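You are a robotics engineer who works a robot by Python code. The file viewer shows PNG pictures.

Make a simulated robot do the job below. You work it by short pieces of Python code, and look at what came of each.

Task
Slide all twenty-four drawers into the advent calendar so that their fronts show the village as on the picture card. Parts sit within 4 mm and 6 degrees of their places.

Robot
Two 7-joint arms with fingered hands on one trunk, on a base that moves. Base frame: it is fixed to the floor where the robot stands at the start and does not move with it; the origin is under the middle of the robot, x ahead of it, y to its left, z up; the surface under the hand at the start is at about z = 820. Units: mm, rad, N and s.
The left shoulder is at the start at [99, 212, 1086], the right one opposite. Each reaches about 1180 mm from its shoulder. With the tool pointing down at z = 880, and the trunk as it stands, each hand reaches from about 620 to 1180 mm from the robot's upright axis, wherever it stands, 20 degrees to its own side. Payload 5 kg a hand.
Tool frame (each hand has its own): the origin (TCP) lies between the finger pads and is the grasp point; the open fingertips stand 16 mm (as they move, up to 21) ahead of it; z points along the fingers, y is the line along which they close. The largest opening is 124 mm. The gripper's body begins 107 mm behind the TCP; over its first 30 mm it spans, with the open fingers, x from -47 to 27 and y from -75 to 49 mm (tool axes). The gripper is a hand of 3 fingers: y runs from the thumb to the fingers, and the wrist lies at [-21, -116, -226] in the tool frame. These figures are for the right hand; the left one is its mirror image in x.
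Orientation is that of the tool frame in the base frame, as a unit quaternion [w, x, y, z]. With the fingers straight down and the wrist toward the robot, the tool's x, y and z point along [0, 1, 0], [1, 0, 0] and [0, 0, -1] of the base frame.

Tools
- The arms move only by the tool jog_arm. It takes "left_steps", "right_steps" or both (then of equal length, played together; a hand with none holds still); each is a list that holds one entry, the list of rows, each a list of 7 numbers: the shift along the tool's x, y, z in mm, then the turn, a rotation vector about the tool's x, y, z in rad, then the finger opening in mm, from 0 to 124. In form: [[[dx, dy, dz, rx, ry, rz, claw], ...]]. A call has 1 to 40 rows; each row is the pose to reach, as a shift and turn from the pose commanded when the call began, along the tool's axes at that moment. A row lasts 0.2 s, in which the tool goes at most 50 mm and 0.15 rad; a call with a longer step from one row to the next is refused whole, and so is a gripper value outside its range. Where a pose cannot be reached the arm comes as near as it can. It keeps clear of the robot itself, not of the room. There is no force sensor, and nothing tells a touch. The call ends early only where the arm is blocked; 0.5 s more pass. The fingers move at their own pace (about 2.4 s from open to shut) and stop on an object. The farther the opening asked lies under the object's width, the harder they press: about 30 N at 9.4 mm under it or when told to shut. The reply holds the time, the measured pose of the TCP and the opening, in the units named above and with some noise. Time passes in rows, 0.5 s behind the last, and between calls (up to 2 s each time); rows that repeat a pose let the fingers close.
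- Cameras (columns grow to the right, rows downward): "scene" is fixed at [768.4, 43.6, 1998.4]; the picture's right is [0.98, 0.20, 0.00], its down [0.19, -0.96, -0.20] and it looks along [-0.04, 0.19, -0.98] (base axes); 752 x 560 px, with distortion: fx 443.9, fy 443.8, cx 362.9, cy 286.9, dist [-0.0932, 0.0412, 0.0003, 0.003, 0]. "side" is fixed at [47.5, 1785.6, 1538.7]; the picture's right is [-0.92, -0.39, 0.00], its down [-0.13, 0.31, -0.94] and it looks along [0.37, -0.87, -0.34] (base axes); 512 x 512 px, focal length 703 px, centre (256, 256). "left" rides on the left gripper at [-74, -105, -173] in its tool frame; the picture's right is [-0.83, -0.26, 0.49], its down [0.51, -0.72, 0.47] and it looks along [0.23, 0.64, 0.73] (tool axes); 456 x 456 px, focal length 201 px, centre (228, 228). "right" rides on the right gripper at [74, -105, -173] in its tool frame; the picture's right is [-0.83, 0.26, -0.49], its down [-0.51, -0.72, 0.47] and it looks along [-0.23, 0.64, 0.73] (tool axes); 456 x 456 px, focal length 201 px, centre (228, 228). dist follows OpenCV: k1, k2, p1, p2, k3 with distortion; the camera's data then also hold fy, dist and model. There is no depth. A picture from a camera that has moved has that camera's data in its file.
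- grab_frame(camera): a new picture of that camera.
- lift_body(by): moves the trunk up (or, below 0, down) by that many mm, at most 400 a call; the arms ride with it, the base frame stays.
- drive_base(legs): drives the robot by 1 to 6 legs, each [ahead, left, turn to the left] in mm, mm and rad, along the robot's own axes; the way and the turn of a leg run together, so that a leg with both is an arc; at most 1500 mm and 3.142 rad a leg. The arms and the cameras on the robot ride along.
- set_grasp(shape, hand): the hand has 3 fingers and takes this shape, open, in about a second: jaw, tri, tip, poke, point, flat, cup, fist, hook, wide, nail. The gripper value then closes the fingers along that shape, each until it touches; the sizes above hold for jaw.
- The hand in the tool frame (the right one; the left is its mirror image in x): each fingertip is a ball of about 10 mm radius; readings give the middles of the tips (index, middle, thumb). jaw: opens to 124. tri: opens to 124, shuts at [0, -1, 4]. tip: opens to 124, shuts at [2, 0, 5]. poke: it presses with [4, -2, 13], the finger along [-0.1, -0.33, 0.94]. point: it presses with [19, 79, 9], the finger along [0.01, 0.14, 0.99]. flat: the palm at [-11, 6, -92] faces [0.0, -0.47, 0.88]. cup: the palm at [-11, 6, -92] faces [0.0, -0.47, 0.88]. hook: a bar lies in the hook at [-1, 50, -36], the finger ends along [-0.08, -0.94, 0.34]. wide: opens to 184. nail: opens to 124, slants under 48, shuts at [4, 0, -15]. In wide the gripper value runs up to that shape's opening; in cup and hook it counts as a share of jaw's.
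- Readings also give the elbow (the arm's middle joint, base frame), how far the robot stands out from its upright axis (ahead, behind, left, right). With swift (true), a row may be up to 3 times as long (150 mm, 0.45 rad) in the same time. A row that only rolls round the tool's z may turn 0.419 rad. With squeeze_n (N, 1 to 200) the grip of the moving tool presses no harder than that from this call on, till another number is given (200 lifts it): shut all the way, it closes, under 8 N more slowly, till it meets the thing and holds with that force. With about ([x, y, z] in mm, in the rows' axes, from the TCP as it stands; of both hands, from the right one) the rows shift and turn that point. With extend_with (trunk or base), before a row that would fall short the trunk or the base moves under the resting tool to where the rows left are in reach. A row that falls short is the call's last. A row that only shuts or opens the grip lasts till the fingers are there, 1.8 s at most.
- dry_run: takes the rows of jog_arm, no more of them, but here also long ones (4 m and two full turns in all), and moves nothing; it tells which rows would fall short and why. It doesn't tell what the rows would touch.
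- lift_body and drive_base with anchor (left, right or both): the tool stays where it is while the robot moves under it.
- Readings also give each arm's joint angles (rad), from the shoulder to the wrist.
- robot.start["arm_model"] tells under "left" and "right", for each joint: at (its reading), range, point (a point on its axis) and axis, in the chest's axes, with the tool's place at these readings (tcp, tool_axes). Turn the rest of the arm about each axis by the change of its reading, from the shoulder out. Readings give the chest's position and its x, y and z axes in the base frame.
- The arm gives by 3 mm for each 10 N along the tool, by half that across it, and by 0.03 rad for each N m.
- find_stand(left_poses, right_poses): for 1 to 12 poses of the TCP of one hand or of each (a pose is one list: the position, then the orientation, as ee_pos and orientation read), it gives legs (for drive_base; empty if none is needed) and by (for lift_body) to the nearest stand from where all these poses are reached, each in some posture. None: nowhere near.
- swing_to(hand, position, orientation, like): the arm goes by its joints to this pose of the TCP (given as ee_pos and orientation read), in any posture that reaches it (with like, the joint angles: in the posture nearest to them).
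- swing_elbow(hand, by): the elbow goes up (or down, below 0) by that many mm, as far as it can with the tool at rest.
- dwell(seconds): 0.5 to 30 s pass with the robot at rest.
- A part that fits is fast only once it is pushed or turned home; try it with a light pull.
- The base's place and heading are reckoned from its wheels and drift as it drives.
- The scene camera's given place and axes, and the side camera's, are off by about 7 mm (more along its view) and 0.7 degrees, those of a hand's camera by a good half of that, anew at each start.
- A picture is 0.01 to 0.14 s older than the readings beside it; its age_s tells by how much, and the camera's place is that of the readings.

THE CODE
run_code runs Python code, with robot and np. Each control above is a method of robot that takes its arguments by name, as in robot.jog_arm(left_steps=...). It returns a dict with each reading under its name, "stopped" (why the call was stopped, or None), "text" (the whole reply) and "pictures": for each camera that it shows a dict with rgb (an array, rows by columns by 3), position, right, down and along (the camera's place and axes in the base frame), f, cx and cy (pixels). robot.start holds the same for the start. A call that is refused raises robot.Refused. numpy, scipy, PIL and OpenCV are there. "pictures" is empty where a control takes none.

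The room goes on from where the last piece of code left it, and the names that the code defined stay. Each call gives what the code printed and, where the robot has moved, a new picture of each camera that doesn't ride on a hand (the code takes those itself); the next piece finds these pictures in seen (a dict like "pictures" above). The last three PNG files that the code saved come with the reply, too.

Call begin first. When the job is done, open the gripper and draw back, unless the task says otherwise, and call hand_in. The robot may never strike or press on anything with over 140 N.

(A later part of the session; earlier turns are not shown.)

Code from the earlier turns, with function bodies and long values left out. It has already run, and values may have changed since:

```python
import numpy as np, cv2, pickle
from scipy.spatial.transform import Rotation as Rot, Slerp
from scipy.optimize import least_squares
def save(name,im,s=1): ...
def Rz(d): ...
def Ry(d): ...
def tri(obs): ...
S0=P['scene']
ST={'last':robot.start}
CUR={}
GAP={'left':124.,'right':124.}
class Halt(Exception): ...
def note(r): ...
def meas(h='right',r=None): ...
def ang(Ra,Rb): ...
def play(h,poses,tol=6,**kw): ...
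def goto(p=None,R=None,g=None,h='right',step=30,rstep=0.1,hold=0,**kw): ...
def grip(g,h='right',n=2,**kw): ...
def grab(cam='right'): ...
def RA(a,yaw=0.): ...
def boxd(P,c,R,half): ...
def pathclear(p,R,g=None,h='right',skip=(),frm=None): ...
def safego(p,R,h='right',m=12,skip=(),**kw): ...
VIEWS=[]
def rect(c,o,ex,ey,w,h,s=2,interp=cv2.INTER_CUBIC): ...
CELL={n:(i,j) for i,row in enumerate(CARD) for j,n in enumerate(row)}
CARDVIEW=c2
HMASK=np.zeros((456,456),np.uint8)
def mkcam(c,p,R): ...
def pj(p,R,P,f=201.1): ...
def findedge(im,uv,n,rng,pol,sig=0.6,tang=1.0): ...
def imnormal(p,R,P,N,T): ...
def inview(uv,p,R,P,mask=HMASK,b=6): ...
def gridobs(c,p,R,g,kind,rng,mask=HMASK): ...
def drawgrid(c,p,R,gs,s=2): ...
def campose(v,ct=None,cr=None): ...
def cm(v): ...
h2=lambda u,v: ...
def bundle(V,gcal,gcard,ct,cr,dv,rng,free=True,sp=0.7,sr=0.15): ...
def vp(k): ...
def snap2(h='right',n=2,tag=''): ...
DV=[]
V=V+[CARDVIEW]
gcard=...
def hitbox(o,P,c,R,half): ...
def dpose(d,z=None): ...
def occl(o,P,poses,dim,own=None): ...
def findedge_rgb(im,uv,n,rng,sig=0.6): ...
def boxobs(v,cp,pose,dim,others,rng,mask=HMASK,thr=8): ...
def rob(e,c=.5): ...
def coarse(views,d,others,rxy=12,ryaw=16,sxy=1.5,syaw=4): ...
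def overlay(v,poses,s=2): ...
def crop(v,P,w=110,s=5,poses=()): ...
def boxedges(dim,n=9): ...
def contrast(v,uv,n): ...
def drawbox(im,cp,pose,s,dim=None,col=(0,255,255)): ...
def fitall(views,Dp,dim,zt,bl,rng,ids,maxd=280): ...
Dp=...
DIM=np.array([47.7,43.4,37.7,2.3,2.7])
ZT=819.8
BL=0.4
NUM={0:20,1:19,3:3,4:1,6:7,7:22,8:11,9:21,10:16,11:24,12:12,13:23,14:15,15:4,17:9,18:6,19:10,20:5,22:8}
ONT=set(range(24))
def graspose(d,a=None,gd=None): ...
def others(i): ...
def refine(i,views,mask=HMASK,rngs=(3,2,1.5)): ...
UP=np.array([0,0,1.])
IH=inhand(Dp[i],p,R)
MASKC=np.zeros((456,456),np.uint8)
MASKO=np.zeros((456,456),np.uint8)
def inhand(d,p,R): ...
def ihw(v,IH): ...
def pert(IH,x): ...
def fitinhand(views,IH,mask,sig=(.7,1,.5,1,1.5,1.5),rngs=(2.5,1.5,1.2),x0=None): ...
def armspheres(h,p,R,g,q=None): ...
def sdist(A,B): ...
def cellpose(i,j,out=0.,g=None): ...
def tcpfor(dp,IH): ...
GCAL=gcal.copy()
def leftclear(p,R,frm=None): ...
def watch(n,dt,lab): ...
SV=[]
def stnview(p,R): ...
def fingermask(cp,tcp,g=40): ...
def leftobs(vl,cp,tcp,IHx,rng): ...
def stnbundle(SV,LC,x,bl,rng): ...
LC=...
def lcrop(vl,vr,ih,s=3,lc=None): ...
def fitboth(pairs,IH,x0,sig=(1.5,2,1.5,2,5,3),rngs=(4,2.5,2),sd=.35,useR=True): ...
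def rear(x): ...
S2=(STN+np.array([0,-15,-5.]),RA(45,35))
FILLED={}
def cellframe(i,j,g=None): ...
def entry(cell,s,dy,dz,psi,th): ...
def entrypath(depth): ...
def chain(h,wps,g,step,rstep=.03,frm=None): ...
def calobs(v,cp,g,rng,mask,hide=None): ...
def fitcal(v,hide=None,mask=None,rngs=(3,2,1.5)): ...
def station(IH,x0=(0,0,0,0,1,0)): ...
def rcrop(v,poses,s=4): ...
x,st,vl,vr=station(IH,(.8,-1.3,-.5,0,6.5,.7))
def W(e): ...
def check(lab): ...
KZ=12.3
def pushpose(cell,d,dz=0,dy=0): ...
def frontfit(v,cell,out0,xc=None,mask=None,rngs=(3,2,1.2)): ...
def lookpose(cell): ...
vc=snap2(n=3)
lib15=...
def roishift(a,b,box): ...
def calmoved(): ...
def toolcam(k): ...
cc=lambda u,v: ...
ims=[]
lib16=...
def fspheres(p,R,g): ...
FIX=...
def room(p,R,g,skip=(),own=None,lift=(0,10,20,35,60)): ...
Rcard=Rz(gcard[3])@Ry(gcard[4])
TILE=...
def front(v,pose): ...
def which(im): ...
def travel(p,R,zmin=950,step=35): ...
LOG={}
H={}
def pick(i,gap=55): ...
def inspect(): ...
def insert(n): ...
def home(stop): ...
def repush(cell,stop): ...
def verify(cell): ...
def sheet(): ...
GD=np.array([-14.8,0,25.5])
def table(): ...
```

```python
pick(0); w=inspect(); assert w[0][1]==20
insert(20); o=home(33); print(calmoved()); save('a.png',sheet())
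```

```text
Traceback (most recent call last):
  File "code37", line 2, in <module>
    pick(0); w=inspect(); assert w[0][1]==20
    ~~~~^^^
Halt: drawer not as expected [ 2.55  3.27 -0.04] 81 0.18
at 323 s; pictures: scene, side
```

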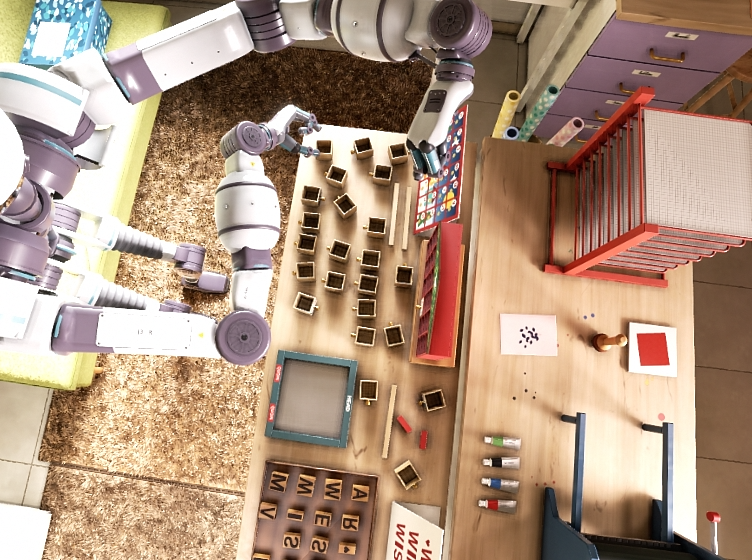

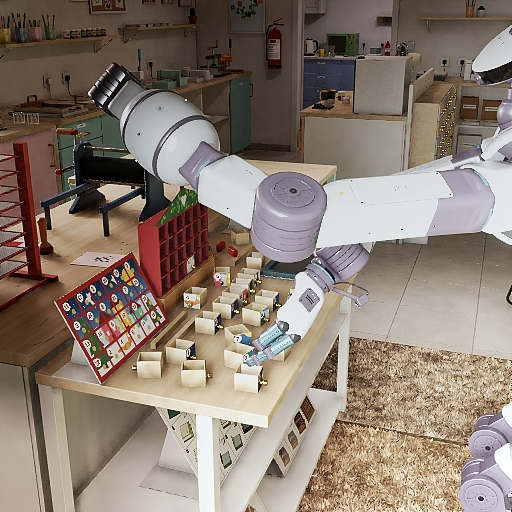

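```python
for v in VIEWS[-40::3]+VIEWS[-1:]:
    if v['h']=='right': print(v['cmd'][0].round(0),(v['tcp'][0]-v['cmd'][0]).round(1),np.degrees(Rot.from_matrix(v['tcp'][1]@v['cmd'][1].T).as_rotvec()).round(2))
v=H['v']; print(v['q'],ST['last']['chest position'],ST['last']['right_elbow'])
zt0=ZT
for dz in (0,1,2,3):
    ZT=zt0+dz; print(dz,[ (j,(refine(j,[v],HMASK|MASKO)[0]-Dp[j]).round(1),refine(j,[v],HMASK|MASKO)[1:]) for j in (0,)])
ZT=zt0
save('a.png',overlay(v,[dpose(Dp[j]) for j in (0,1,3,4,5,6)],2)[300:912,100:712])
```

```text
[655. 122. 861.] [-0.7  1.6 -1.2] [-0.15  0.18  0.02]
[655. 122. 861.] [-0.7  1.6 -1.2] [-0.15  0.18  0.02]
[ 726.  497. 1194.] [ 1.2 -0.7 -1.1] [ 0.34 -0.06 -0.12]
[ 726.  492. 1154.] [-0.1  0.8 -0.3] [-0.12  0.18  0.07]
[ 726.  482. 1184.] [ 0.4  0.2 -0.8] [-0.04 -0.13  0.03]
[ 726.  482. 1189.] [ 0.4 -0.9 -1.5] [ 0.15  0.31 -0.  ]
[847. 237. 902.] [-0.3  0.4 -1.4] [-0.02  0.16  0.03]
[876. 241. 905.] [-0.4 -0.8 -0.9] [-0.09  0.31 -0.04]
[864. 202. 891.] [-1.3 -0.3 -0.3] [0.05 0.19 0.24]
[530. 639. 901.] [-1.3 -0.4 -0.4] [-0.04  0.2  -0.22]
[530. 639. 901.] [-1.3 -0.4 -0.4] [-0.04  0.2  -0.22]
[1.684, -0.058, -1.597, 1.831, 0.387, -1.096, 0.045] [47.4, 216.6, 1234.3] [507.3, 70.0, 1046.6]
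0 [(0, array([ 2.6,  3.3, -0. ]), (81, 0.18))]
1 [(0, array([1.2, 2.3, 0. ]), (80, 0.14))]
2 [(0, array([-0.2,  1.2,  0.1]), (78, 0.16))]
3 [(0, array([-1.7,  0.2,  0.3]), (78, 0.22))]
at 323 s; pictures: a.png
```

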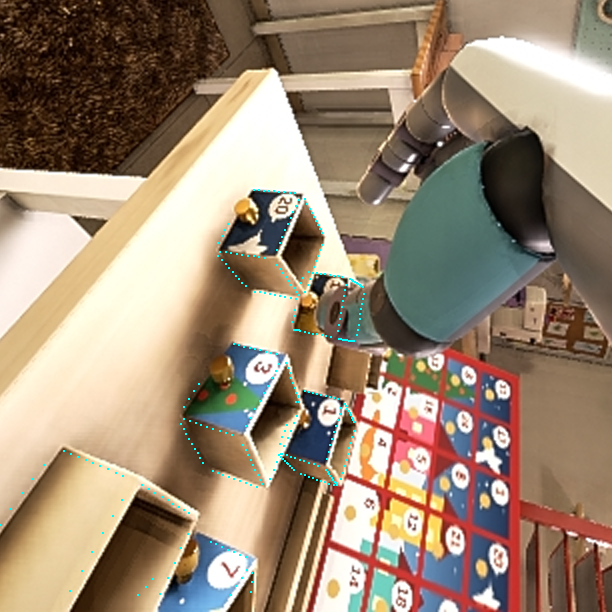

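```python
lib17 = r'''
def refine2(i,v,sp=1.0,sy=1.0,mask=None,rngs=(3,2,1.5)):
    mask=HMASK|MASKO if mask is None else mask; x=np.zeros(4); Pl=boxedges(DIM)[0]; cp=campose(v); ps=lambda x:dpose(Dp[i]+x[:3],ZT+x[3])
    for rng in rngs:
        idx,uv,n=boxobs(v,cp,ps(x),DIM,others(i),rng,mask); c=contrast(v,uv,n)
        def f(x):
            p,R=ps(x); return ((pj(*cp,Pl[idx]@R.T+p)-uv)*n).sum(1)+BL*c
        x=least_squares(lambda x:np.r_[rob(f(x))/.6,x/np.array([sp,sp,sy,.7])],x).x
    return x,len(idx),round(float(np.median(np.abs(f(x)))),2)
def pick(i,gap=55,sp=1.0):
    p,R=graspose(Dp[i]); rm=room(p,R,gap,own=i)
    if rm[0]<1: raise Halt('no room %s'%(rm,))
    if np.linalg.norm(CUR['right'][0]-p-UP*52)>5: travel(p+UP*52,R)
    grip(gap); v=snap2(tag='pre'); dd,n,e=refine2(i,v,sp,sp)
    if np.abs(dd[:2]).max()>2.5*sp or abs(dd[2])>3.5*sp or e>.4: H['v']=v; raise Halt('drawer not as expected %s %s %s'%(dd,n,e))
    Dp[i]+=dd[:3]; p,R=graspose(Dp[i]); p=p+UP*dd[3]*.5; goto(p+UP*18,R,step=15); goto(p,R,step=7)
    r=grip(35,n=4,squeeze_n=200); g=r['right_finger_gap']
    if not 36.5<g<43: raise Halt('gap %s'%g)
    H['IH']=inhand(Dp[i],*graspose(Dp[i])); H['i']=i; ONT.discard(i); goto(p+UP*25,R,step=8)
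    print('pick',i,'room',rm,'refine',dd.round(1),e,'gap',g)
'''
open('lib17.py','w').write(lib17); exec(lib17)
pick(0); w=inspect(); assert w[0][1]==20
insert(20); o=home(33); print(calmoved()); save('a.png',sheet())
```

```text
pick 0 room (14.4, 'table') refine [1.  2.1 0.  1.1] 0.18 gap 38.8
  in hand [-0.91 -1.2  -0.41 -0.01  0.09  0.17] rear [-0.92 -1.09 -0.47] (60, 0.18, 44, 0.23) looks like [(0.78, 20), (0.65, 11), (0.54, 1)]
  before: lag 0.2 hand [-0.   0.2 -0.7 -0.5  0.5 -0.7] cal [ 0.3 -0.7 -0.3 -0.3] 308
  8: lag 1.0 hand [-0.1  0.5 -1.  -0.2 -0.7 -0.7] cal [ 1.  -0.2 -0.5 -0. ] 325
  13: lag 0.7 hand [-0.3  0.4 -1.1  0.1 -1.5 -0.6] cal [0.4 0.2 0.5 0.1] 333
  deep: lag 0.5 hand [-0.2  0.3 -0.9 -0.2 -1.  -1. ] cal [ 0.5 -0.6  0.3 -0.3] 346
  stands out (array([5.73, 0.4 , 0.03]), 31, 0.3) cal [-0.2 -0.5 -0.3 -0.2] 355
(array([-0.08, -0.07], dtype=float32), array([ 0.01, -0.05], dtype=float32))
at 366 s; pictures: scene, side, a.png
```

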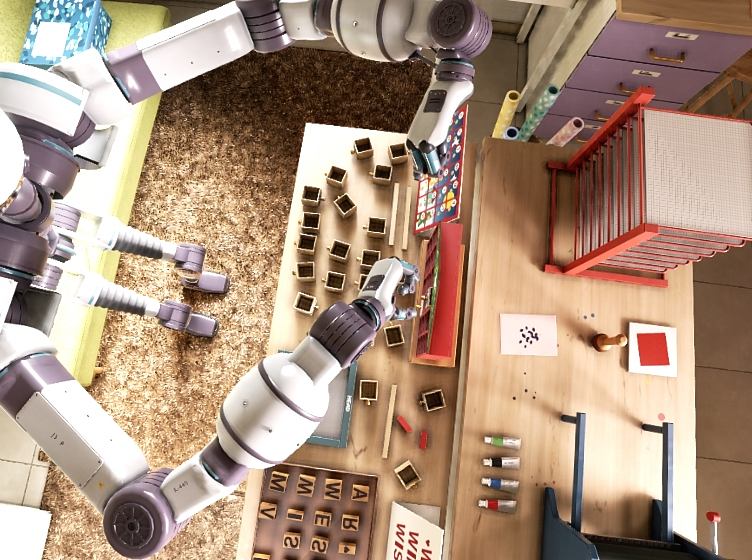

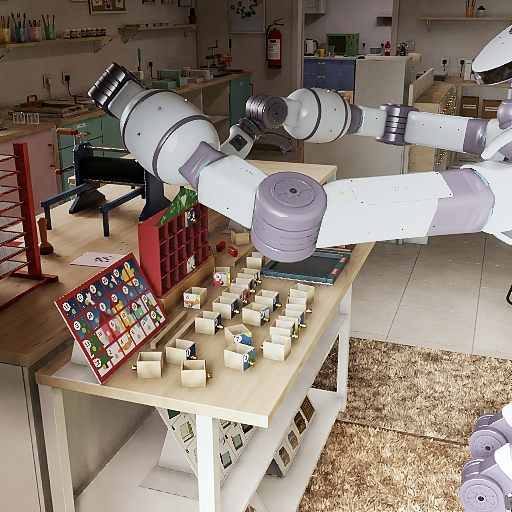

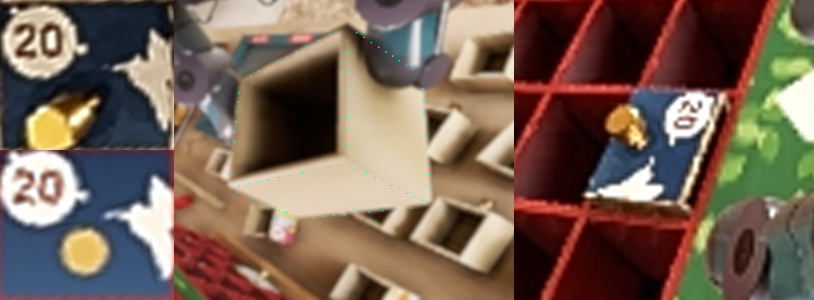

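```python
o=repush(CELL[20],26); print(calmoved()); save('a.png',sheet())
```

```text
stands out (array([ 3.91, -1.2 , -0.06]), 28, 0.17) cal [-0.3  0.3 -0.  -0.3] 368
(array([-0.1 , -0.14], dtype=float32), array([ 0.02, -0.02], dtype=float32))
at 375 s; pictures: scene, side, a.png
```

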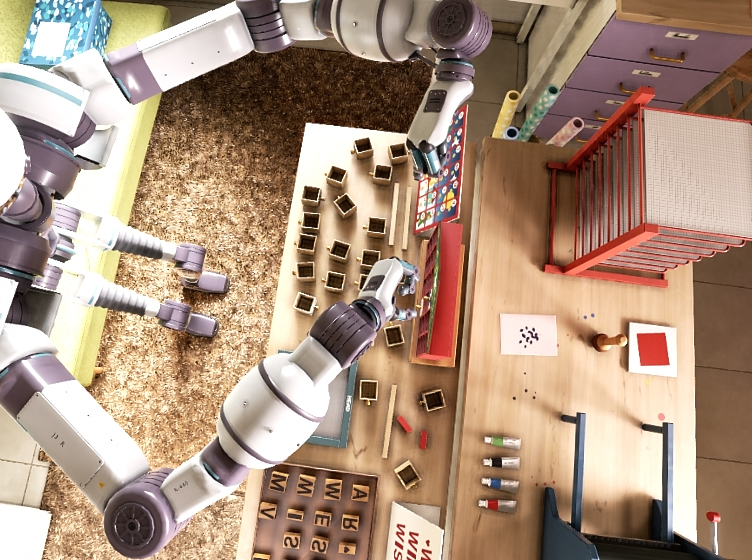

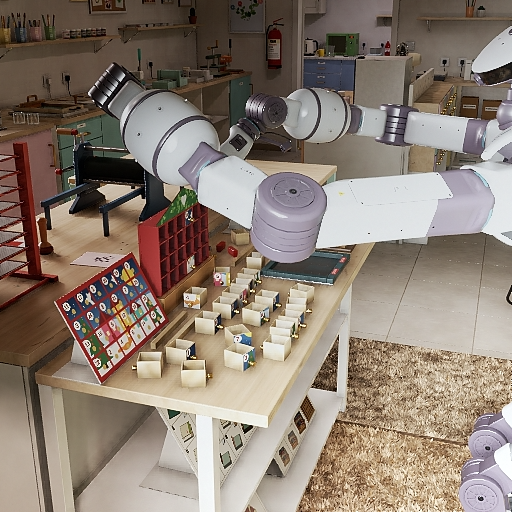

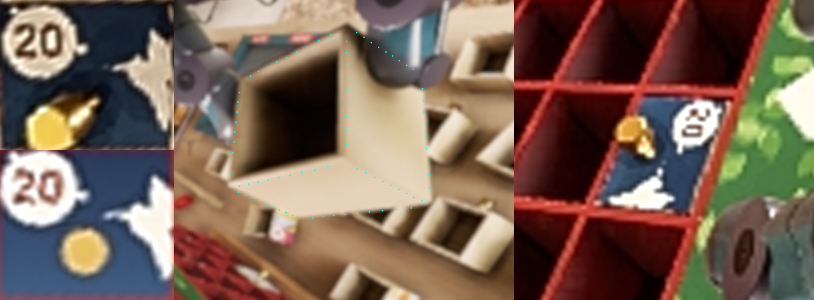

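```python
lib18 = r'''
FRONT={}
def standout(v,cell,xc,tmpl=None,outs=np.arange(-5,12.1,.25)):
    n=FILLED[cell]; T=(FRONT.get(n,TILE[n]) if tmpl is None else tmpl).astype(np.float32)
    g=GCAL.copy(); g[:3]+=Rz(g[3])@xc[:3]; g[3]+=xc[3]; o,Rc=cellframe(*cell,g); cp=campose(v)
    U,V_=np.meshgrid((np.arange(T.shape[1])+.5)/4,(np.arange(T.shape[0])+.5)/4); U=U[::2,::2]; V_=V_[::2,::2]; T=cv2.GaussianBlur(T,(0,0),1)[::2,::2]
    P0=o+np.c_[0*U.ravel(),21.7-U.ravel(),37.5-V_.ravel()]@Rc.T
    m=(U>1.5)&(U<41.5)&(V_>1.5)&(V_<36)&~((U<29)&(V_>18.5))&~((U>38)&(V_<22))
    m&=~hitbox(cp[0],P0,o+Rc@np.array([-7,0,KZ]),Rc,np.array([7,7.5,7.5])).reshape(U.shape)
    m&=inview(pj(*cp,P0),*cp,P0,cv2.dilate(HMASK,np.ones((7,7)))).reshape(U.shape); mf=m.astype(np.float32)
    def hp(a):
        a=np.sqrt(np.maximum(a,0)); lo=cv2.GaussianBlur(a*mf[...,None],(0,0),6)/(cv2.GaussianBlur(mf,(0,0),6)[...,None]+1e-6); d=(a-lo)[m].ravel(); return d/(np.linalg.norm(d)+1e-9)
    t=hp(T); im=v['rgb'].astype(np.float32); best=(-9,0,0)
    for out in outs:
        for y in (-.8,-.4,0,.4,.8):
            uv=(pj(*cp,P0+Rc@np.array([-out,y,0]))-.5).astype(np.float32).reshape(U.shape+(2,)); s=hp(cv2.remap(im,uv[...,0],uv[...,1],cv2.INTER_CUBIC))@t-.004*y*y
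            if s>best[0]: best=(round(float(s),2) if False else float(s),float(out),y)
    return best[1],best[2],round(best[0],2)
def verify(cell):
    goto(*pushpose(cell,52,0),step=10); goto(*lookpose(cell),step=22); v=snap2(n=3); xc=fitcal(v); f=standout(v,cell,xc[0])
    print('  stands out',f,'cal',xc[0][:4].round(1),xc[1]); H['vv']=v; return f[0]
def cycle(i,n=None,gap=55,sp=1.0):
    pick(i,gap,sp); w=inspect(); n=n or NUM.get(i)
    if n is None or w[0][1]!=n or w[0][0]<.45: raise Halt('which? %s expected %s'%(w,n))
    return finish(n)
def finish(n):
    FRONT[n]=H['front']; insert(n); o=home(26.3); LOG[n]=o; SH.append(sheet()); return o
SH=[]
def sheets():
    if SH: save('a.png',np.vstack([np.hstack((SH[k:k+2]+[SH[0]*0])[:2]) if len(SH)>1 else SH[0] for k in range(0,len(SH),2)])); SH.clear()
    print('calendar shift',calmoved(),'done',len(FILLED))
'''
open('lib18.py','w').write(lib18); exec(lib18)
FRONT[20]=H['front']; FRONT[6]=front(vr,ihw(vr,pert(IH,x)))
for v,n in ((H['vv'],20),(vc,6))+tuple((v,20) for v in VIEWS[-3:-1] if v['h']=='right' and np.linalg.norm(v['cmd'][0]-H['vv']['cmd'][0])<1):
    xc=fitcal(v)[0]; print(n,standout(v,CELL[n],xc),standout(v,CELL[n],xc,TILE[n]))
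try:
    cycle(1); cycle(4)
finally: sheets()
```

```text
20 (0.0, -0.8, 0.92) (0.5, -0.8, 0.91)
6 (1.25, -0.8, 0.71) (2.25, -0.8, 0.75)
20 (6.0, 0, 0.91) (7.0, -0.4, 0.92)
pick 1 room (14.4, 'table') refine [ 1.   1.3 -0.   0.5] 0.15 gap 37.7
  in hand [-1.19 -1.24 -0.46  0.72  0.22  0.17] rear [-1.21 -1.04 -0.6 ] (56, 0.16, 45, 0.23) looks like [(0.8, 19), (0.61, 17), (0.49, 24)]
  before: lag -0.0 hand [ 0.2 -0.1 -0.2  0.  -0.2 -1. ] cal [ 0.1 -0.4 -0.2  0. ] 255
  8: lag 1.3 hand [ 0.1  0.7  0.1 -0.5  5.  -2.4] cal [ 1.8 -1.7 -1.7 -0.3] 277
calendar shift (array([-0.06, -0.12], dtype=float32), array([-0.01,  0.05], dtype=float32)) done 2
Traceback (most recent call last):
  File "code41", line 39, in <module>
    cycle(1); cycle(4)
    ~~~~~^^^
Halt: may be caught at 8
at 409 s; pictures: scene, side
```

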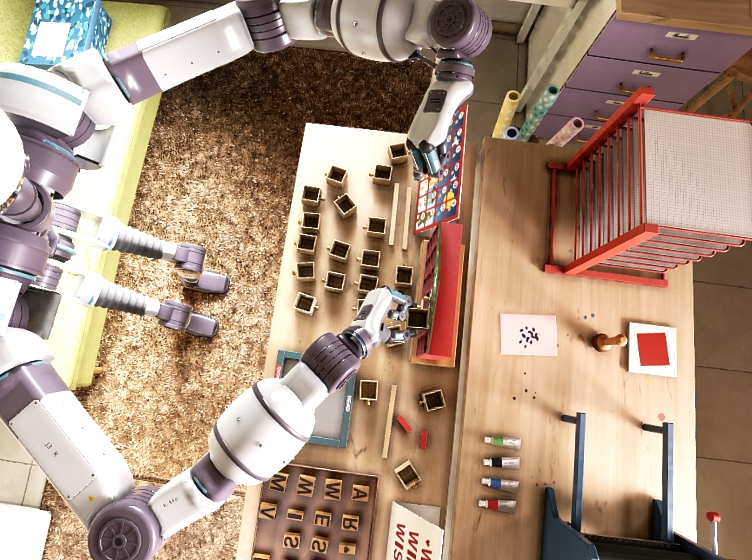

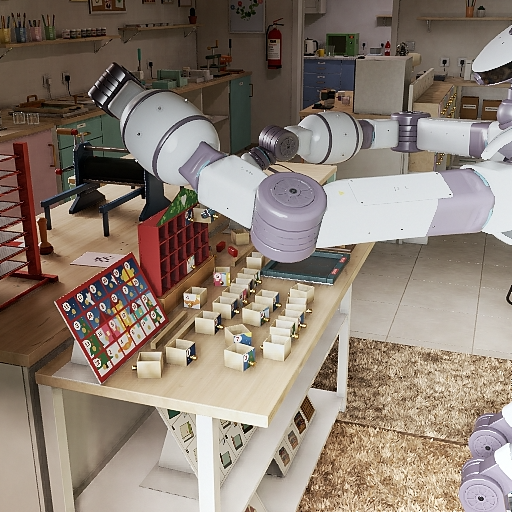

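```python
v8=H['v']; v=snap2(n=3); IHx=H['IHx']; cell=CELL[19]; ims=[]
for vv in (v8,v):
    best=None
    for x0 in ((0,0,0,0,0,0),(0,0,0,0,5,-2),(0,0,0,0,10,-5)):
        b=fitinhand([vv],IHx,MASKC,sig=(2,2,2,3,12,8),x0=x0,rngs=(3,2,1.5,1.2))
        if best is None or b[3]-b[2]*.005<best[3]-best[2]*.005: best=b
    ps=ihw(vv,pert(IHx,best[0])); c=fitcal(vv,[ps])[0]; g=GCAL.copy(); g[:3]+=Rz(g[3])@c[:3]; g[3]+=c[3]; o,Rc=cellframe(*cell,g)
    cs=np.array([(DIM[0]/2,y,z) for y in (-21.7,21.7) for z in (0,37.5)]); print(best,c,'\n',((cs@ps[1].T+ps[0])-o)@Rc)
    ims.append(rcrop(vv,[ps],5))
vl=snap2('left',n=3); u=pj(*LC,cellframe(*cell)[0][None])[0].astype(int); ims.append(cv2.resize(vl['rgb'][u[1]-45:u[1]+25,u[0]-30:u[0]+40],(560,560),interpolation=cv2.INTER_CUBIC))
save('a.png',np.hstack(ims))
```

```text
(array([ 0.91,  1.01, -0.25, -0.03,  5.77, -2.07]), array([0.7 , 0.34, 0.32, 0.61, 0.57, 0.67]), 57, 0.23) [ 1.82 -1.68 -1.74 -0.3   0.03  0.08] 
 [[  4.28 -21.04  -2.14]
 [  5.77 -21.    35.33]
 [  3.35  22.35  -2.15]
 [  4.84  22.39  35.32]]
(array([-0.19,  0.52,  0.13, -0.64,  3.13, -0.45]), array([0.71, 0.32, 0.32, 0.65, 0.57, 0.59]), 52, 0.2) [-0.18 -1.11 -0.12 -0.31  0.03  0.1 ] 
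 [[  3.01 -21.31  -1.44]
 [  2.75 -20.92  36.05]
 [  0.86  22.03  -1.91]
 [  0.6   22.42  35.58]]
at 410 s; pictures: scene, side, a.png
```

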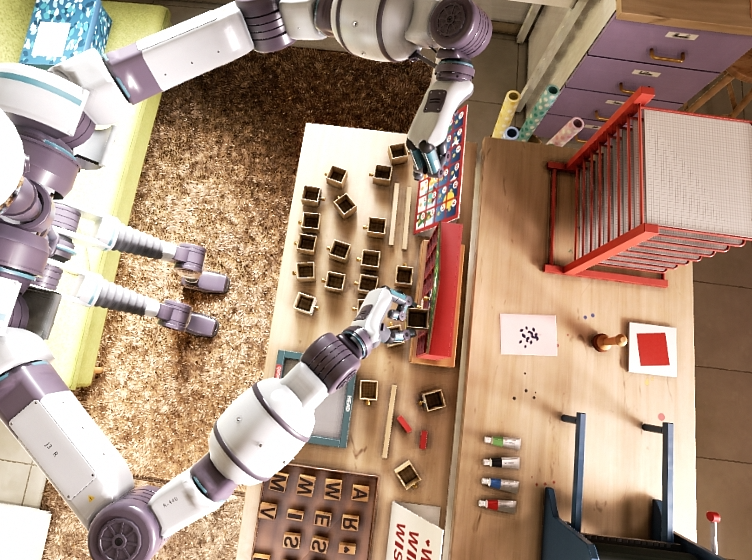

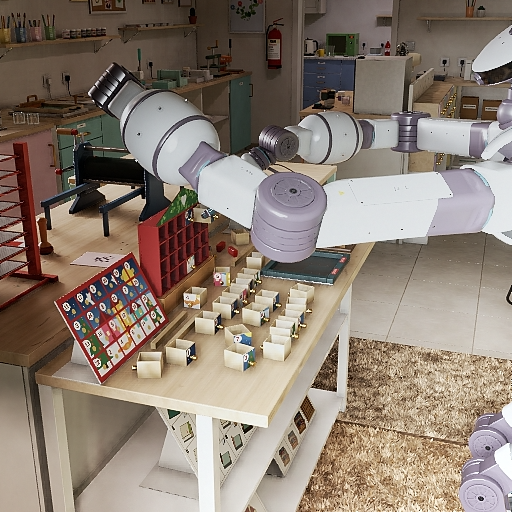

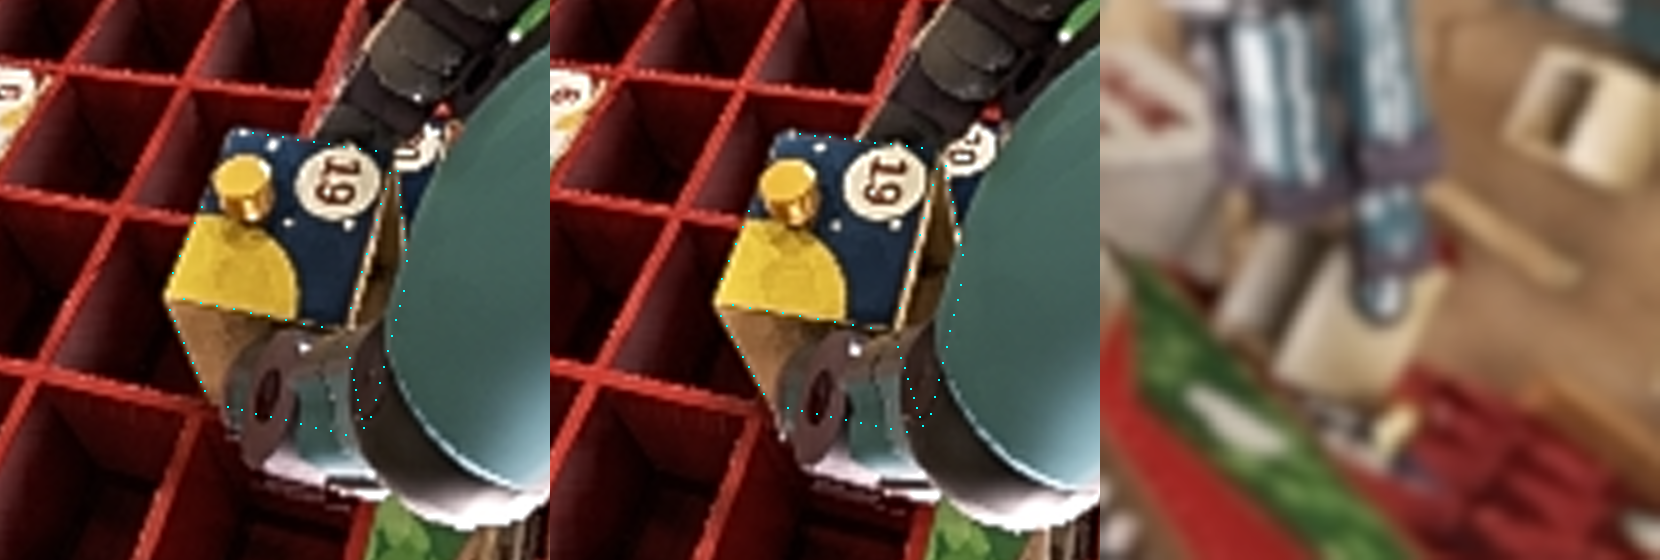

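```python
lib19 = r'''
def insert(n):
    cell=CELL[n]; assert cell not in FILLED; IHx=H['IHx']; H['n']=n
    back=GD[0]+DIM[0]/2-H['x'][0]; depth=DIM[0]-back-16; H['depth']=depth; corr=np.zeros(3); Rc=Rz(GCAL[3])
    E0,E1,E2,E3,E4,E5,E6=(-14,2.3,2.4,6,-7),(3,2.3,2.4,6,-7),(3,.3,.4,6,-7),(3.3,.35,.45,.8,-1),(7.5,.8,.9,.3,-.5),(13,.8,.9,0,0),(depth,.8,.8,0,0)
    def W(e):
        p,R=tcpfor(entry(cell,*e),IHx); return p+corr,R
    p,R=W(E0); assert leftclear(np.array([725,420,1090.]),RA(45,20))>20
    safego(np.array([725,420,1090.]),RA(45,20),step=25); safego(p+np.array([-40,0,30]),R,step=25); safego(p,R,step=12)
    out=[]
    def check(lab):
        v=snap2(n=2); b=fitinhand([v],IHx,MASKC); c=fitcal(v,[ihw(v,pert(IHx,b[0]))]); H['v']=v
        yc=-(cell[1]-2.5)*49; lag=c[0][0]-np.radians(c[0][3])*yc-b[0][0]
        out.append('%s lag %.1f turn %.1f %.1f cal %.1f %.1f (%d)'%(lab,lag,b[0][4],b[0][5],c[0][1],c[0][2],c[1])); return lag,b[0],c[0]
    try:
        l0,b,c=check('pre')
        if np.abs(c[1:3]).max()>2 or np.abs(rear(b)[1:]).max()>2.6: raise Halt('off before entry')
        corr=Rc@np.array([0,.4*c[1]-.15*rear(b)[1],.4*c[2]-.2*rear(b)[2]])
        w3=W((-3,)+E0[1:]); rows=chain('right',[w3],35,4)
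        for a,e,st in ((w3,E1,1.5),(W(E1),E2,1),(W(E2),E3,1),(W(E3),E4,1)): rows+=chain('right',[W(e)],35,st,.02,frm=a)+[W(e)+(35,)]
        play('right',rows)
        for lab,nx,lim in (('7',E5,2.7),('13',E6,3.2)):
            l,b,c=check(lab)
            if l>lim or abs(b[4])>4.5 or abs(b[5])>3.5:
                goto(CUR['right'][0]-Rc[:,0]*(4 if lab=='7' else 6),step=3); raise Halt('may be caught at '+lab)
            play('right',chain('right',[W(nx)],35,1.2 if lab=='7' else 2,.012))
        l,b,c=check('deep')
        if l>4: raise Halt('not deep')
    finally: print('  '+' | '.join(out))
def withdraw():
    Rc=Rz(GCAL[3]); p=CUR['right'][0]; goto(p+Rc@np.array([-8,.3,.5]),step=1.5); goto(p+Rc@np.array([-30,.3,.5]),step=6); goto(p+Rc@np.array([-70,0,35]),step=15)
def inspect(x0=(0,0,0,0,1,0)):
    p,R=CUR['right']; travel(np.array([715,430,1090.]),RA(45,25),zmin=940,step=30)
    x,st,vl,vr=station(H['IH'],x0); x2,sg,st=fitboth([(vl,vr)],H['IH'],x); x=x2
    H['x']=x; H['IHx']=pert(H['IH'],x+np.array([0,0,0,0,.1,0])); H['vl'],H['vr']=vl,vr; H['front']=front(vr,ihw(vr,pert(H['IH'],x))); w=which(H['front'])
    print('  in hand',x.round(1),st,'looks like',w[:2])
    if st[1]>.4 or st[3]>.35 or st[0]<35 or np.abs(x[3:]).max()>8: raise Halt('in-hand fit doubtful')
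    return w
'''
open('lib19.py','w').write(lib19); exec(lib19)
withdraw(); v=snap2(); b=fitinhand([v],H['IH'],MASKC,sig=(2,2,2,3,12,8),x0=H['x']); print(b)
try:
    w=inspect(b[0]); finish(19)
finally: sheets()
```

```text
(array([-0.2 , -0.88, -0.88,  0.74,  6.86,  1.52]), array([0.67, 0.32, 0.32, 0.6 , 0.52, 0.62]), 48, 0.12)
  in hand [-0.4 -1.4 -0.5  0.1  5.  -0.7] (56, 0.19, 45, 0.2) looks like [(0.75, 19), (0.55, 17)]
  pre lag -0.3 turn 0.2 -0.5 cal -0.3 -1.2 (266) | 7 lag 0.6 turn 1.0 -0.7 cal -1.2 -0.7 (294) | 13 lag 0.5 turn 1.1 -0.6 cal -0.8 -0.1 (298) | deep lag 0.4 turn -0.4 -1.9 cal -0.9 -0.6 (310)
  stands out (-0.25, -0.8, 0.75) cal [-1.2  0.  -0.5  0. ] 296
calendar shift (array([-0.09, -0.01], dtype=float32), array([ 0.01, -0.04], dtype=float32)) done 3
at 452 s; pictures: scene, side, a.png
```

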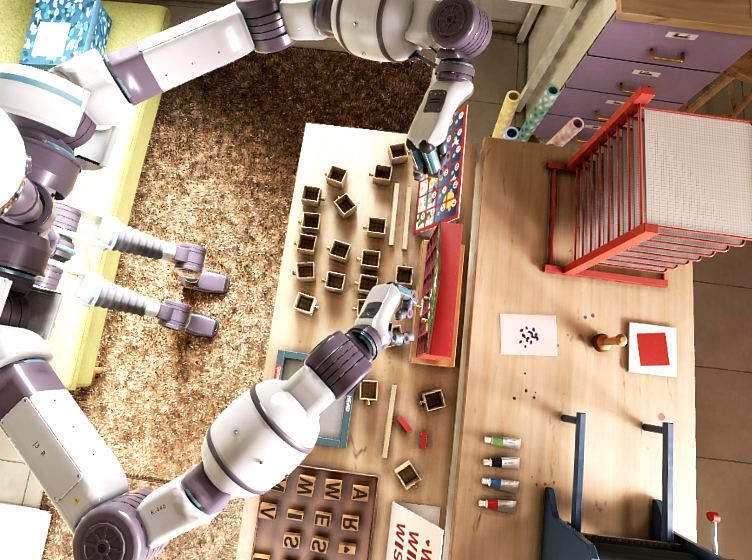

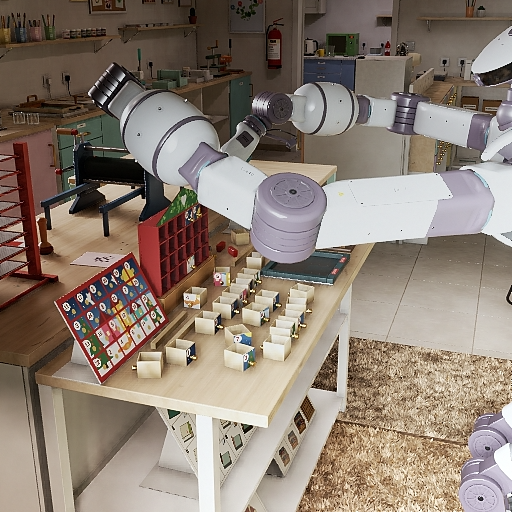

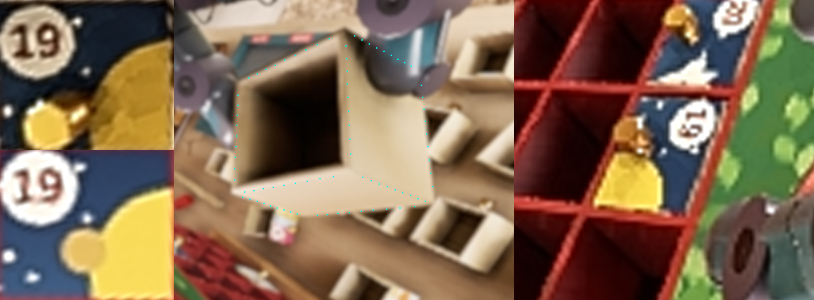

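```python
try:
    for i in (4,8,10): cycle(i)
finally: sheets()
```

```text
pick 4 room (14.4, 'table') refine [0.3 0.6 0.2 0.3] 0.23 gap 37.9
  in hand [ 0.2 -1.2 -1.1  0.3  0.8  0. ] (60, 0.24, 45, 0.26) looks like [(0.87, 1), (0.54, 11)]
calendar shift (array([-0.09, -0.03], dtype=float32), array([-0.04,  0.03], dtype=float32)) done 3
Traceback (most recent call last):
  File "code44", line 3, in <module>
    for i in (4,8,10): cycle(i)
                       ~~~~~^^^
Halt: stopped=None want [ 725.  420. 1090.] got [ 728.3  422.1 1096. ] ang 0.4 | time: 474.6
left_ee_pos: [844.4, 425.9, 1231.1]
left_orientation: [0.205, 0.939, -0.151, 0.23]
left_finger_gap: 0.0
left_shape: fist
left_fingertips: [[-8.3, -6.6, -70.2], [14.1, -7.8, -68.6], [-27.0, 20.6, -23.3]]
left_joint angles: [1.969, 0.757, -1.019, 1.197, 2.265, -1.415, -1.574]
left_elbow: [
at 475 s; pictures: scene, side
```

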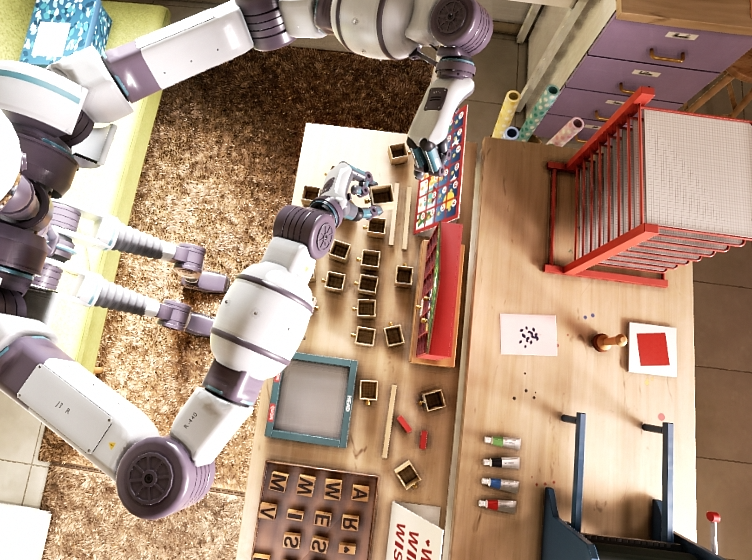

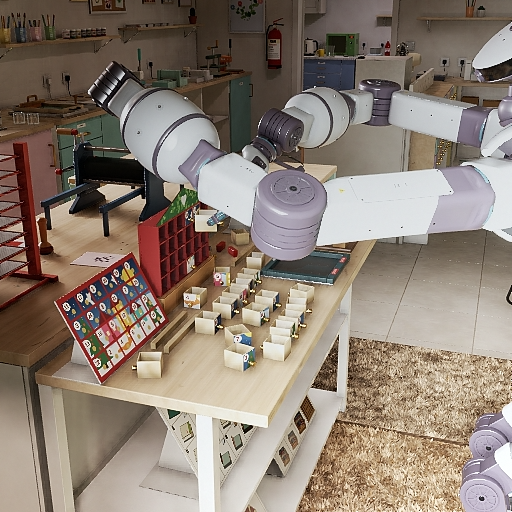

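```python
r=ST['last']; print(r['chest position'],r['trunk travel left (down, up)'],r['right_joint angles'])
for k in range(4):
    r=note(robot.dwell(seconds=0.5)); print(r['time'],r['chest position'],r['right_ee_pos'],r['left_ee_pos'],r['trunk travel left (down, up)'])
print(CUR['right'][0])
```

```text
[46.6, 218.3, 1238.8] [-419.0, 145.0] [2.189, 0.438, -1.642, 1.82, 1.354, -0.585, -0.641]
475.1 [47.9, 218.4, 1236.3] [726.4, 420.5, 1090.9] [843.9, 426.3, 1226.0] [-419.0, 145.0]
475.6 [48.0, 218.4, 1236.3] [726.4, 420.5, 1090.8] [843.9, 426.2, 1225.7] [-419.0, 145.0]
476.2 [48.0, 218.4, 1236.3] [726.4, 420.5, 1090.7] [843.9, 426.2, 1225.6] [-419.0, 145.0]
476.7 [48.0, 218.4, 1236.3] [726.5, 420.5, 1090.7] [844.0, 426.2, 1225.6] [-419.0, 145.0]
[ 725.  420. 1090.]
at 477 s; pictures: scene, side
```

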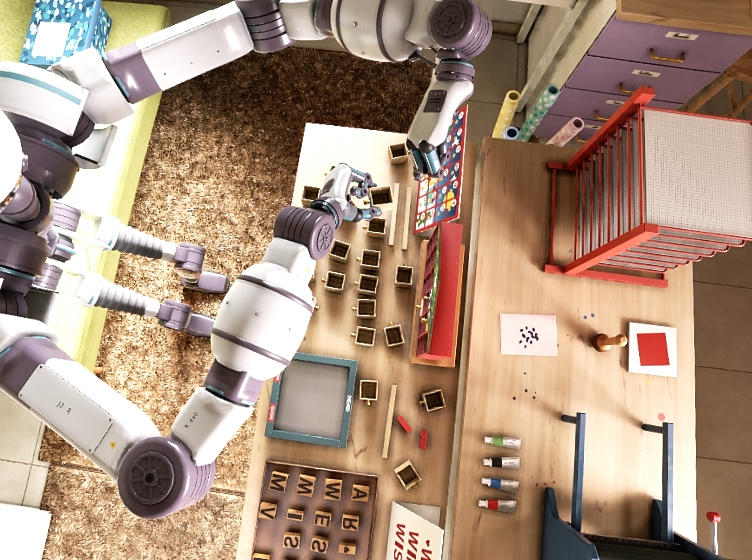

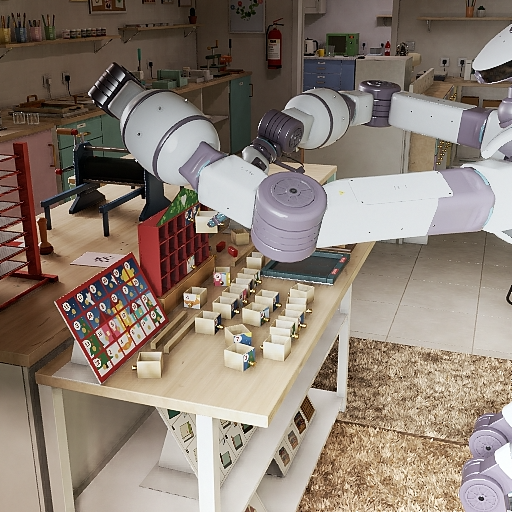

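```python
lib20 = r'''
def play(h,poses,tol=4.5,**kw):
    r=None
    for i in range(0,len(poses),40):
        ch=poses[i:i+40]; p0,R0=CUR[h]
        rows=[[float(v) for v in list(R0.T@(np.asarray(p,float)-p0))+list(Rot.from_matrix(R0.T@R).as_rotvec())+[g]] for p,R,g in ch]
        r=note(robot.jog_arm(**{h+'_steps':[rows]},**kw)); st=r['stopped']; txt=r['text']
        CUR[h]=(np.array(ch[-1][0],float),ch[-1][1].copy()); GAP[h]=ch[-1][2]; pm,Rm=meas(h,r)
        if not st and np.linalg.norm(pm-CUR[h][0])>tol: r=note(robot.dwell(seconds=1)); pm,Rm=meas(h,r)
        if st or np.linalg.norm(pm-CUR[h][0])>tol+1.5 or ang(Rm,CUR[h][1])>3:
            msg='stopped=%s want %s got %s ang %.1f | %s'%(st,CUR[h][0],pm,ang(Rm,CUR[h][1]),[l for l in txt.split('\n') if not l.startswith(('left_','right_','chest','robot x','stands'))])
            if st: CUR[h]=(pm,Rm)
            raise Halt(msg)
    return r
def station(IH,x0=(0,0,0,0,1,0)):
    if np.linalg.norm(CUR['right'][0]-S2[0])>1:
        assert leftclear(*S2)>22; safego(*S2,step=25); note(robot.dwell(seconds=1))
    vl=snap2('left',n=3); vr=snap2('right',n=3); x,sg,st=fitboth([(vl,vr)],IH,x0); return x,st,vl,vr
'''
open('lib20.py','w').write(lib20); exec(lib20)
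try:
    w=inspect(H['x']); finish(1)
    for i in (8,10): cycle(i)
finally: sheets()
```

```text
in hand [ 1.1 -1.  -1.2  0.4  0.6 -0. ] (59, 0.12, 46, 0.22) looks like [(0.85, 1), (0.49, 20)]
  pre lag -0.1 turn 0.2 -0.7 cal -1.1 -0.2 (317) | 7 lag 1.0 turn 0.4 -1.0 cal -0.1 -0.0 (326) | 13 lag 0.4 turn 0.7 -1.5 cal -0.7 -0.5 (332) | deep lag 0.4 turn 0.5 -1.3 cal -0.9 0.1 (342)
  stands out (-0.5, -0.8, 0.89) cal [-0.1 -0.6  0.1 -0.1] 387
calendar shift (array([-0.09, -0.05], dtype=float32), array([ 0.11, -0.06], dtype=float32)) done 4
Traceback (most recent call last):
  File "code46", line 24, in <module>
    for i in (8,10): cycle(i)
                     ~~~~~^^^
Halt: gap 36.0
at 520 s; pictures: scene, side, a.png
```

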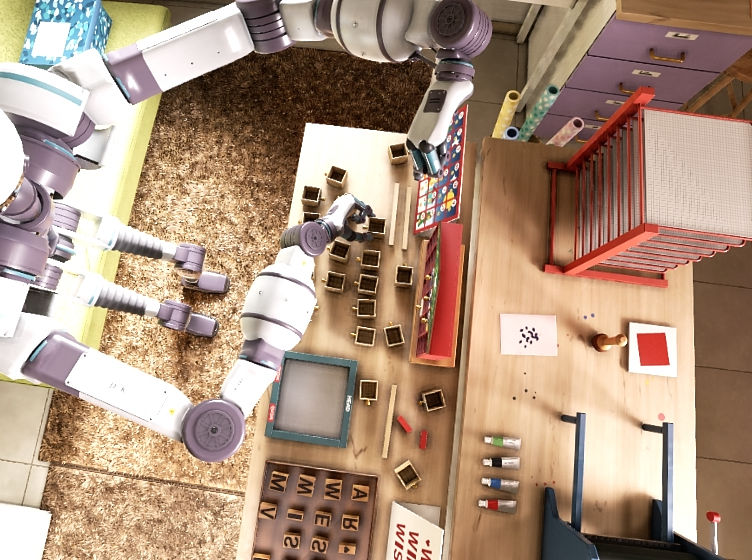

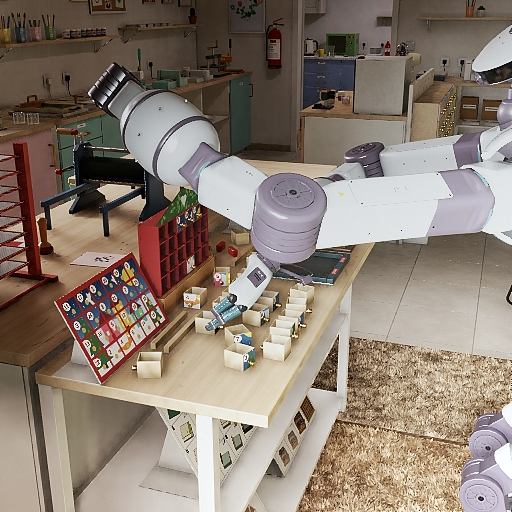

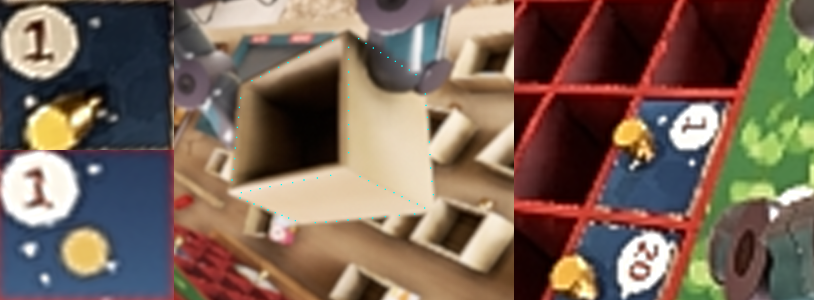

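```python
lib21 = r'''
def pick(i,gap=55,sp=1.0):
    p,R=graspose(Dp[i]); rm=room(p,R,gap,own=i)
    if rm[0]<1: raise Halt('no room %s'%(rm,))
    if np.linalg.norm(CUR['right'][0]-p-UP*52)>5: travel(p+UP*52,R)
    grip(gap); v=snap2(tag='pre'); dd,n,e=refine2(i,v,sp,sp)
    if np.abs(dd[:2]).max()>2.5*sp or abs(dd[2])>3.5*sp or e>.4: H['v']=v; raise Halt('drawer not as expected %s %s %s'%(dd,n,e))
    Dp[i]+=dd[:3]; p,R=graspose(Dp[i]); p=p+UP*dd[3]*.5; goto(p+UP*18,R,step=15); goto(p,R,step=7)
    grip(35,n=4,squeeze_n=200); print('pick',i,'room',rm,'refine',dd.round(1),e,end=' '); liftup(i)
def liftup(i):
    H['IH']=inhand(Dp[i],*graspose(Dp[i])); H['i']=i; p,R=CUR['right']
    v=snap2(); H['v']=v; b=fitinhand([v],H['IH'],MASKC,sig=(1.5,2,1.5,2,2,3)); g=ST['last']['right_finger_gap']; print('gap',g)
    if not 34.5<g<44 or b[3]>.35 or np.abs(b[0][:3]).max()>3.2 or np.abs(b[0][3:]).max()>5: raise Halt('grasp doubtful %s'%(b,))
    ONT.discard(i); goto(p+UP*25,R,step=8)
'''
open('lib21.py','w').write(lib21); exec(lib21)
try:
    liftup(8); w=inspect(); assert w[0][1]==11; finish(11)
    for i in (10,12,6): cycle(i)
finally: sheets()
```

```text
gap 37.2
  in hand [ 3.  -1.6 -1.   0.6  0.2 -0.2] (59, 0.17, 41, 0.26) looks like [(0.85, 11), (0.54, 20)]
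  pre lag -0.7 turn 0.0 -1.0 cal 0.1 0.1 (239) | 7 lag -1.2 turn -0.2 -3.0 cal 0.1 -0.9 (241) | 13 lag -0.2 turn 1.6 -1.3 cal 0.4 -1.1 (240) | deep lag 0.6 turn 0.7 -2.5 cal 0.6 -1.0 (241)
  stands out (0.0, -0.8, 0.82) cal [-0.8  0.9  0.   0.1] 302
pick 10 room (7.0, 12) refine [-0.2 -1.5 -0.5 -1. ] 0.16 gap 38.5
  in hand [ 1.  -0.6 -0.9  0.2 -0.4  0.8] (58, 0.21, 43, 0.19) looks like [(0.67, 16), (0.53, 11)]
  pre lag -0.7 turn 0.4 -0.3 cal -0.3 -0.3 (26) | 7 lag -6.1 turn 2.2 0.9 cal -2.6 -0.6 (79) | 13 lag -4.9 turn 1.2 0.2 cal -2.9 0.2 (86) | deep lag -1.2 turn 2.1 0.7 cal -0.6 -0.4 (105)
  stands out (-0.5, -0.8, 0.89) cal [-0.4 -2.2 -0.4 -0.4] 158
pick 12 room (2.7, 16) refine [-1.   0.1 -0.  -1.7] 0.14 gap 39.0
  in hand [ 1.8 -2.2 -0.3  0.1  1.3 -0.4] (55, 0.12, 42, 0.22) looks like [(0.67, 12), (0.49, 21)]
  pre lag -1.2 turn 1.1 -0.1 cal -1.0 -0.6 (114) | 7 lag -0.2 turn 1.2 0.2 cal 0.1 -0.2 (131) | 13 lag -0.5 turn 2.4 -0.3 cal -0.7 -1.0 (139) | deep lag -0.4 turn 1.3 -0.3 cal -0.8 -0.4 (153)
  stands out (-0.25, -0.8, 0.78) cal [-0.9 -0.7 -1.5 -0.1] 238
pick 6 room (4.9, 5) refine [-0.4 -0.7  0.1 -0.3] 0.15 gap 37.2
  in hand [-0.3 -1.4 -0.9  0.7  0.6  0.3] (58, 0.16, 42, 0.29) looks like [(0.77, 7), (0.58, 1)]
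  pre lag 0.2 turn 0.0 -1.3 cal -0.9 0.2 (152) | 7 lag -0.7 turn 0.9 -1.0 cal -1.2 -0.7 (186) | 13 lag -1.1 turn 1.9 -1.7 cal -0.9 -0.6 (191) | deep lag -0.4 turn 0.3 0.4 cal -0.7 0.3 (200)
  stands out (0.0, -0.8, 0.89) cal [ 0.3 -0.8 -0.3 -0.3] 250
calendar shift (array([-0.12, -0.05], dtype=float32), array([0.03, 0.02], dtype=float32)) done 8
at 713 s; pictures: scene, side, a.png
```

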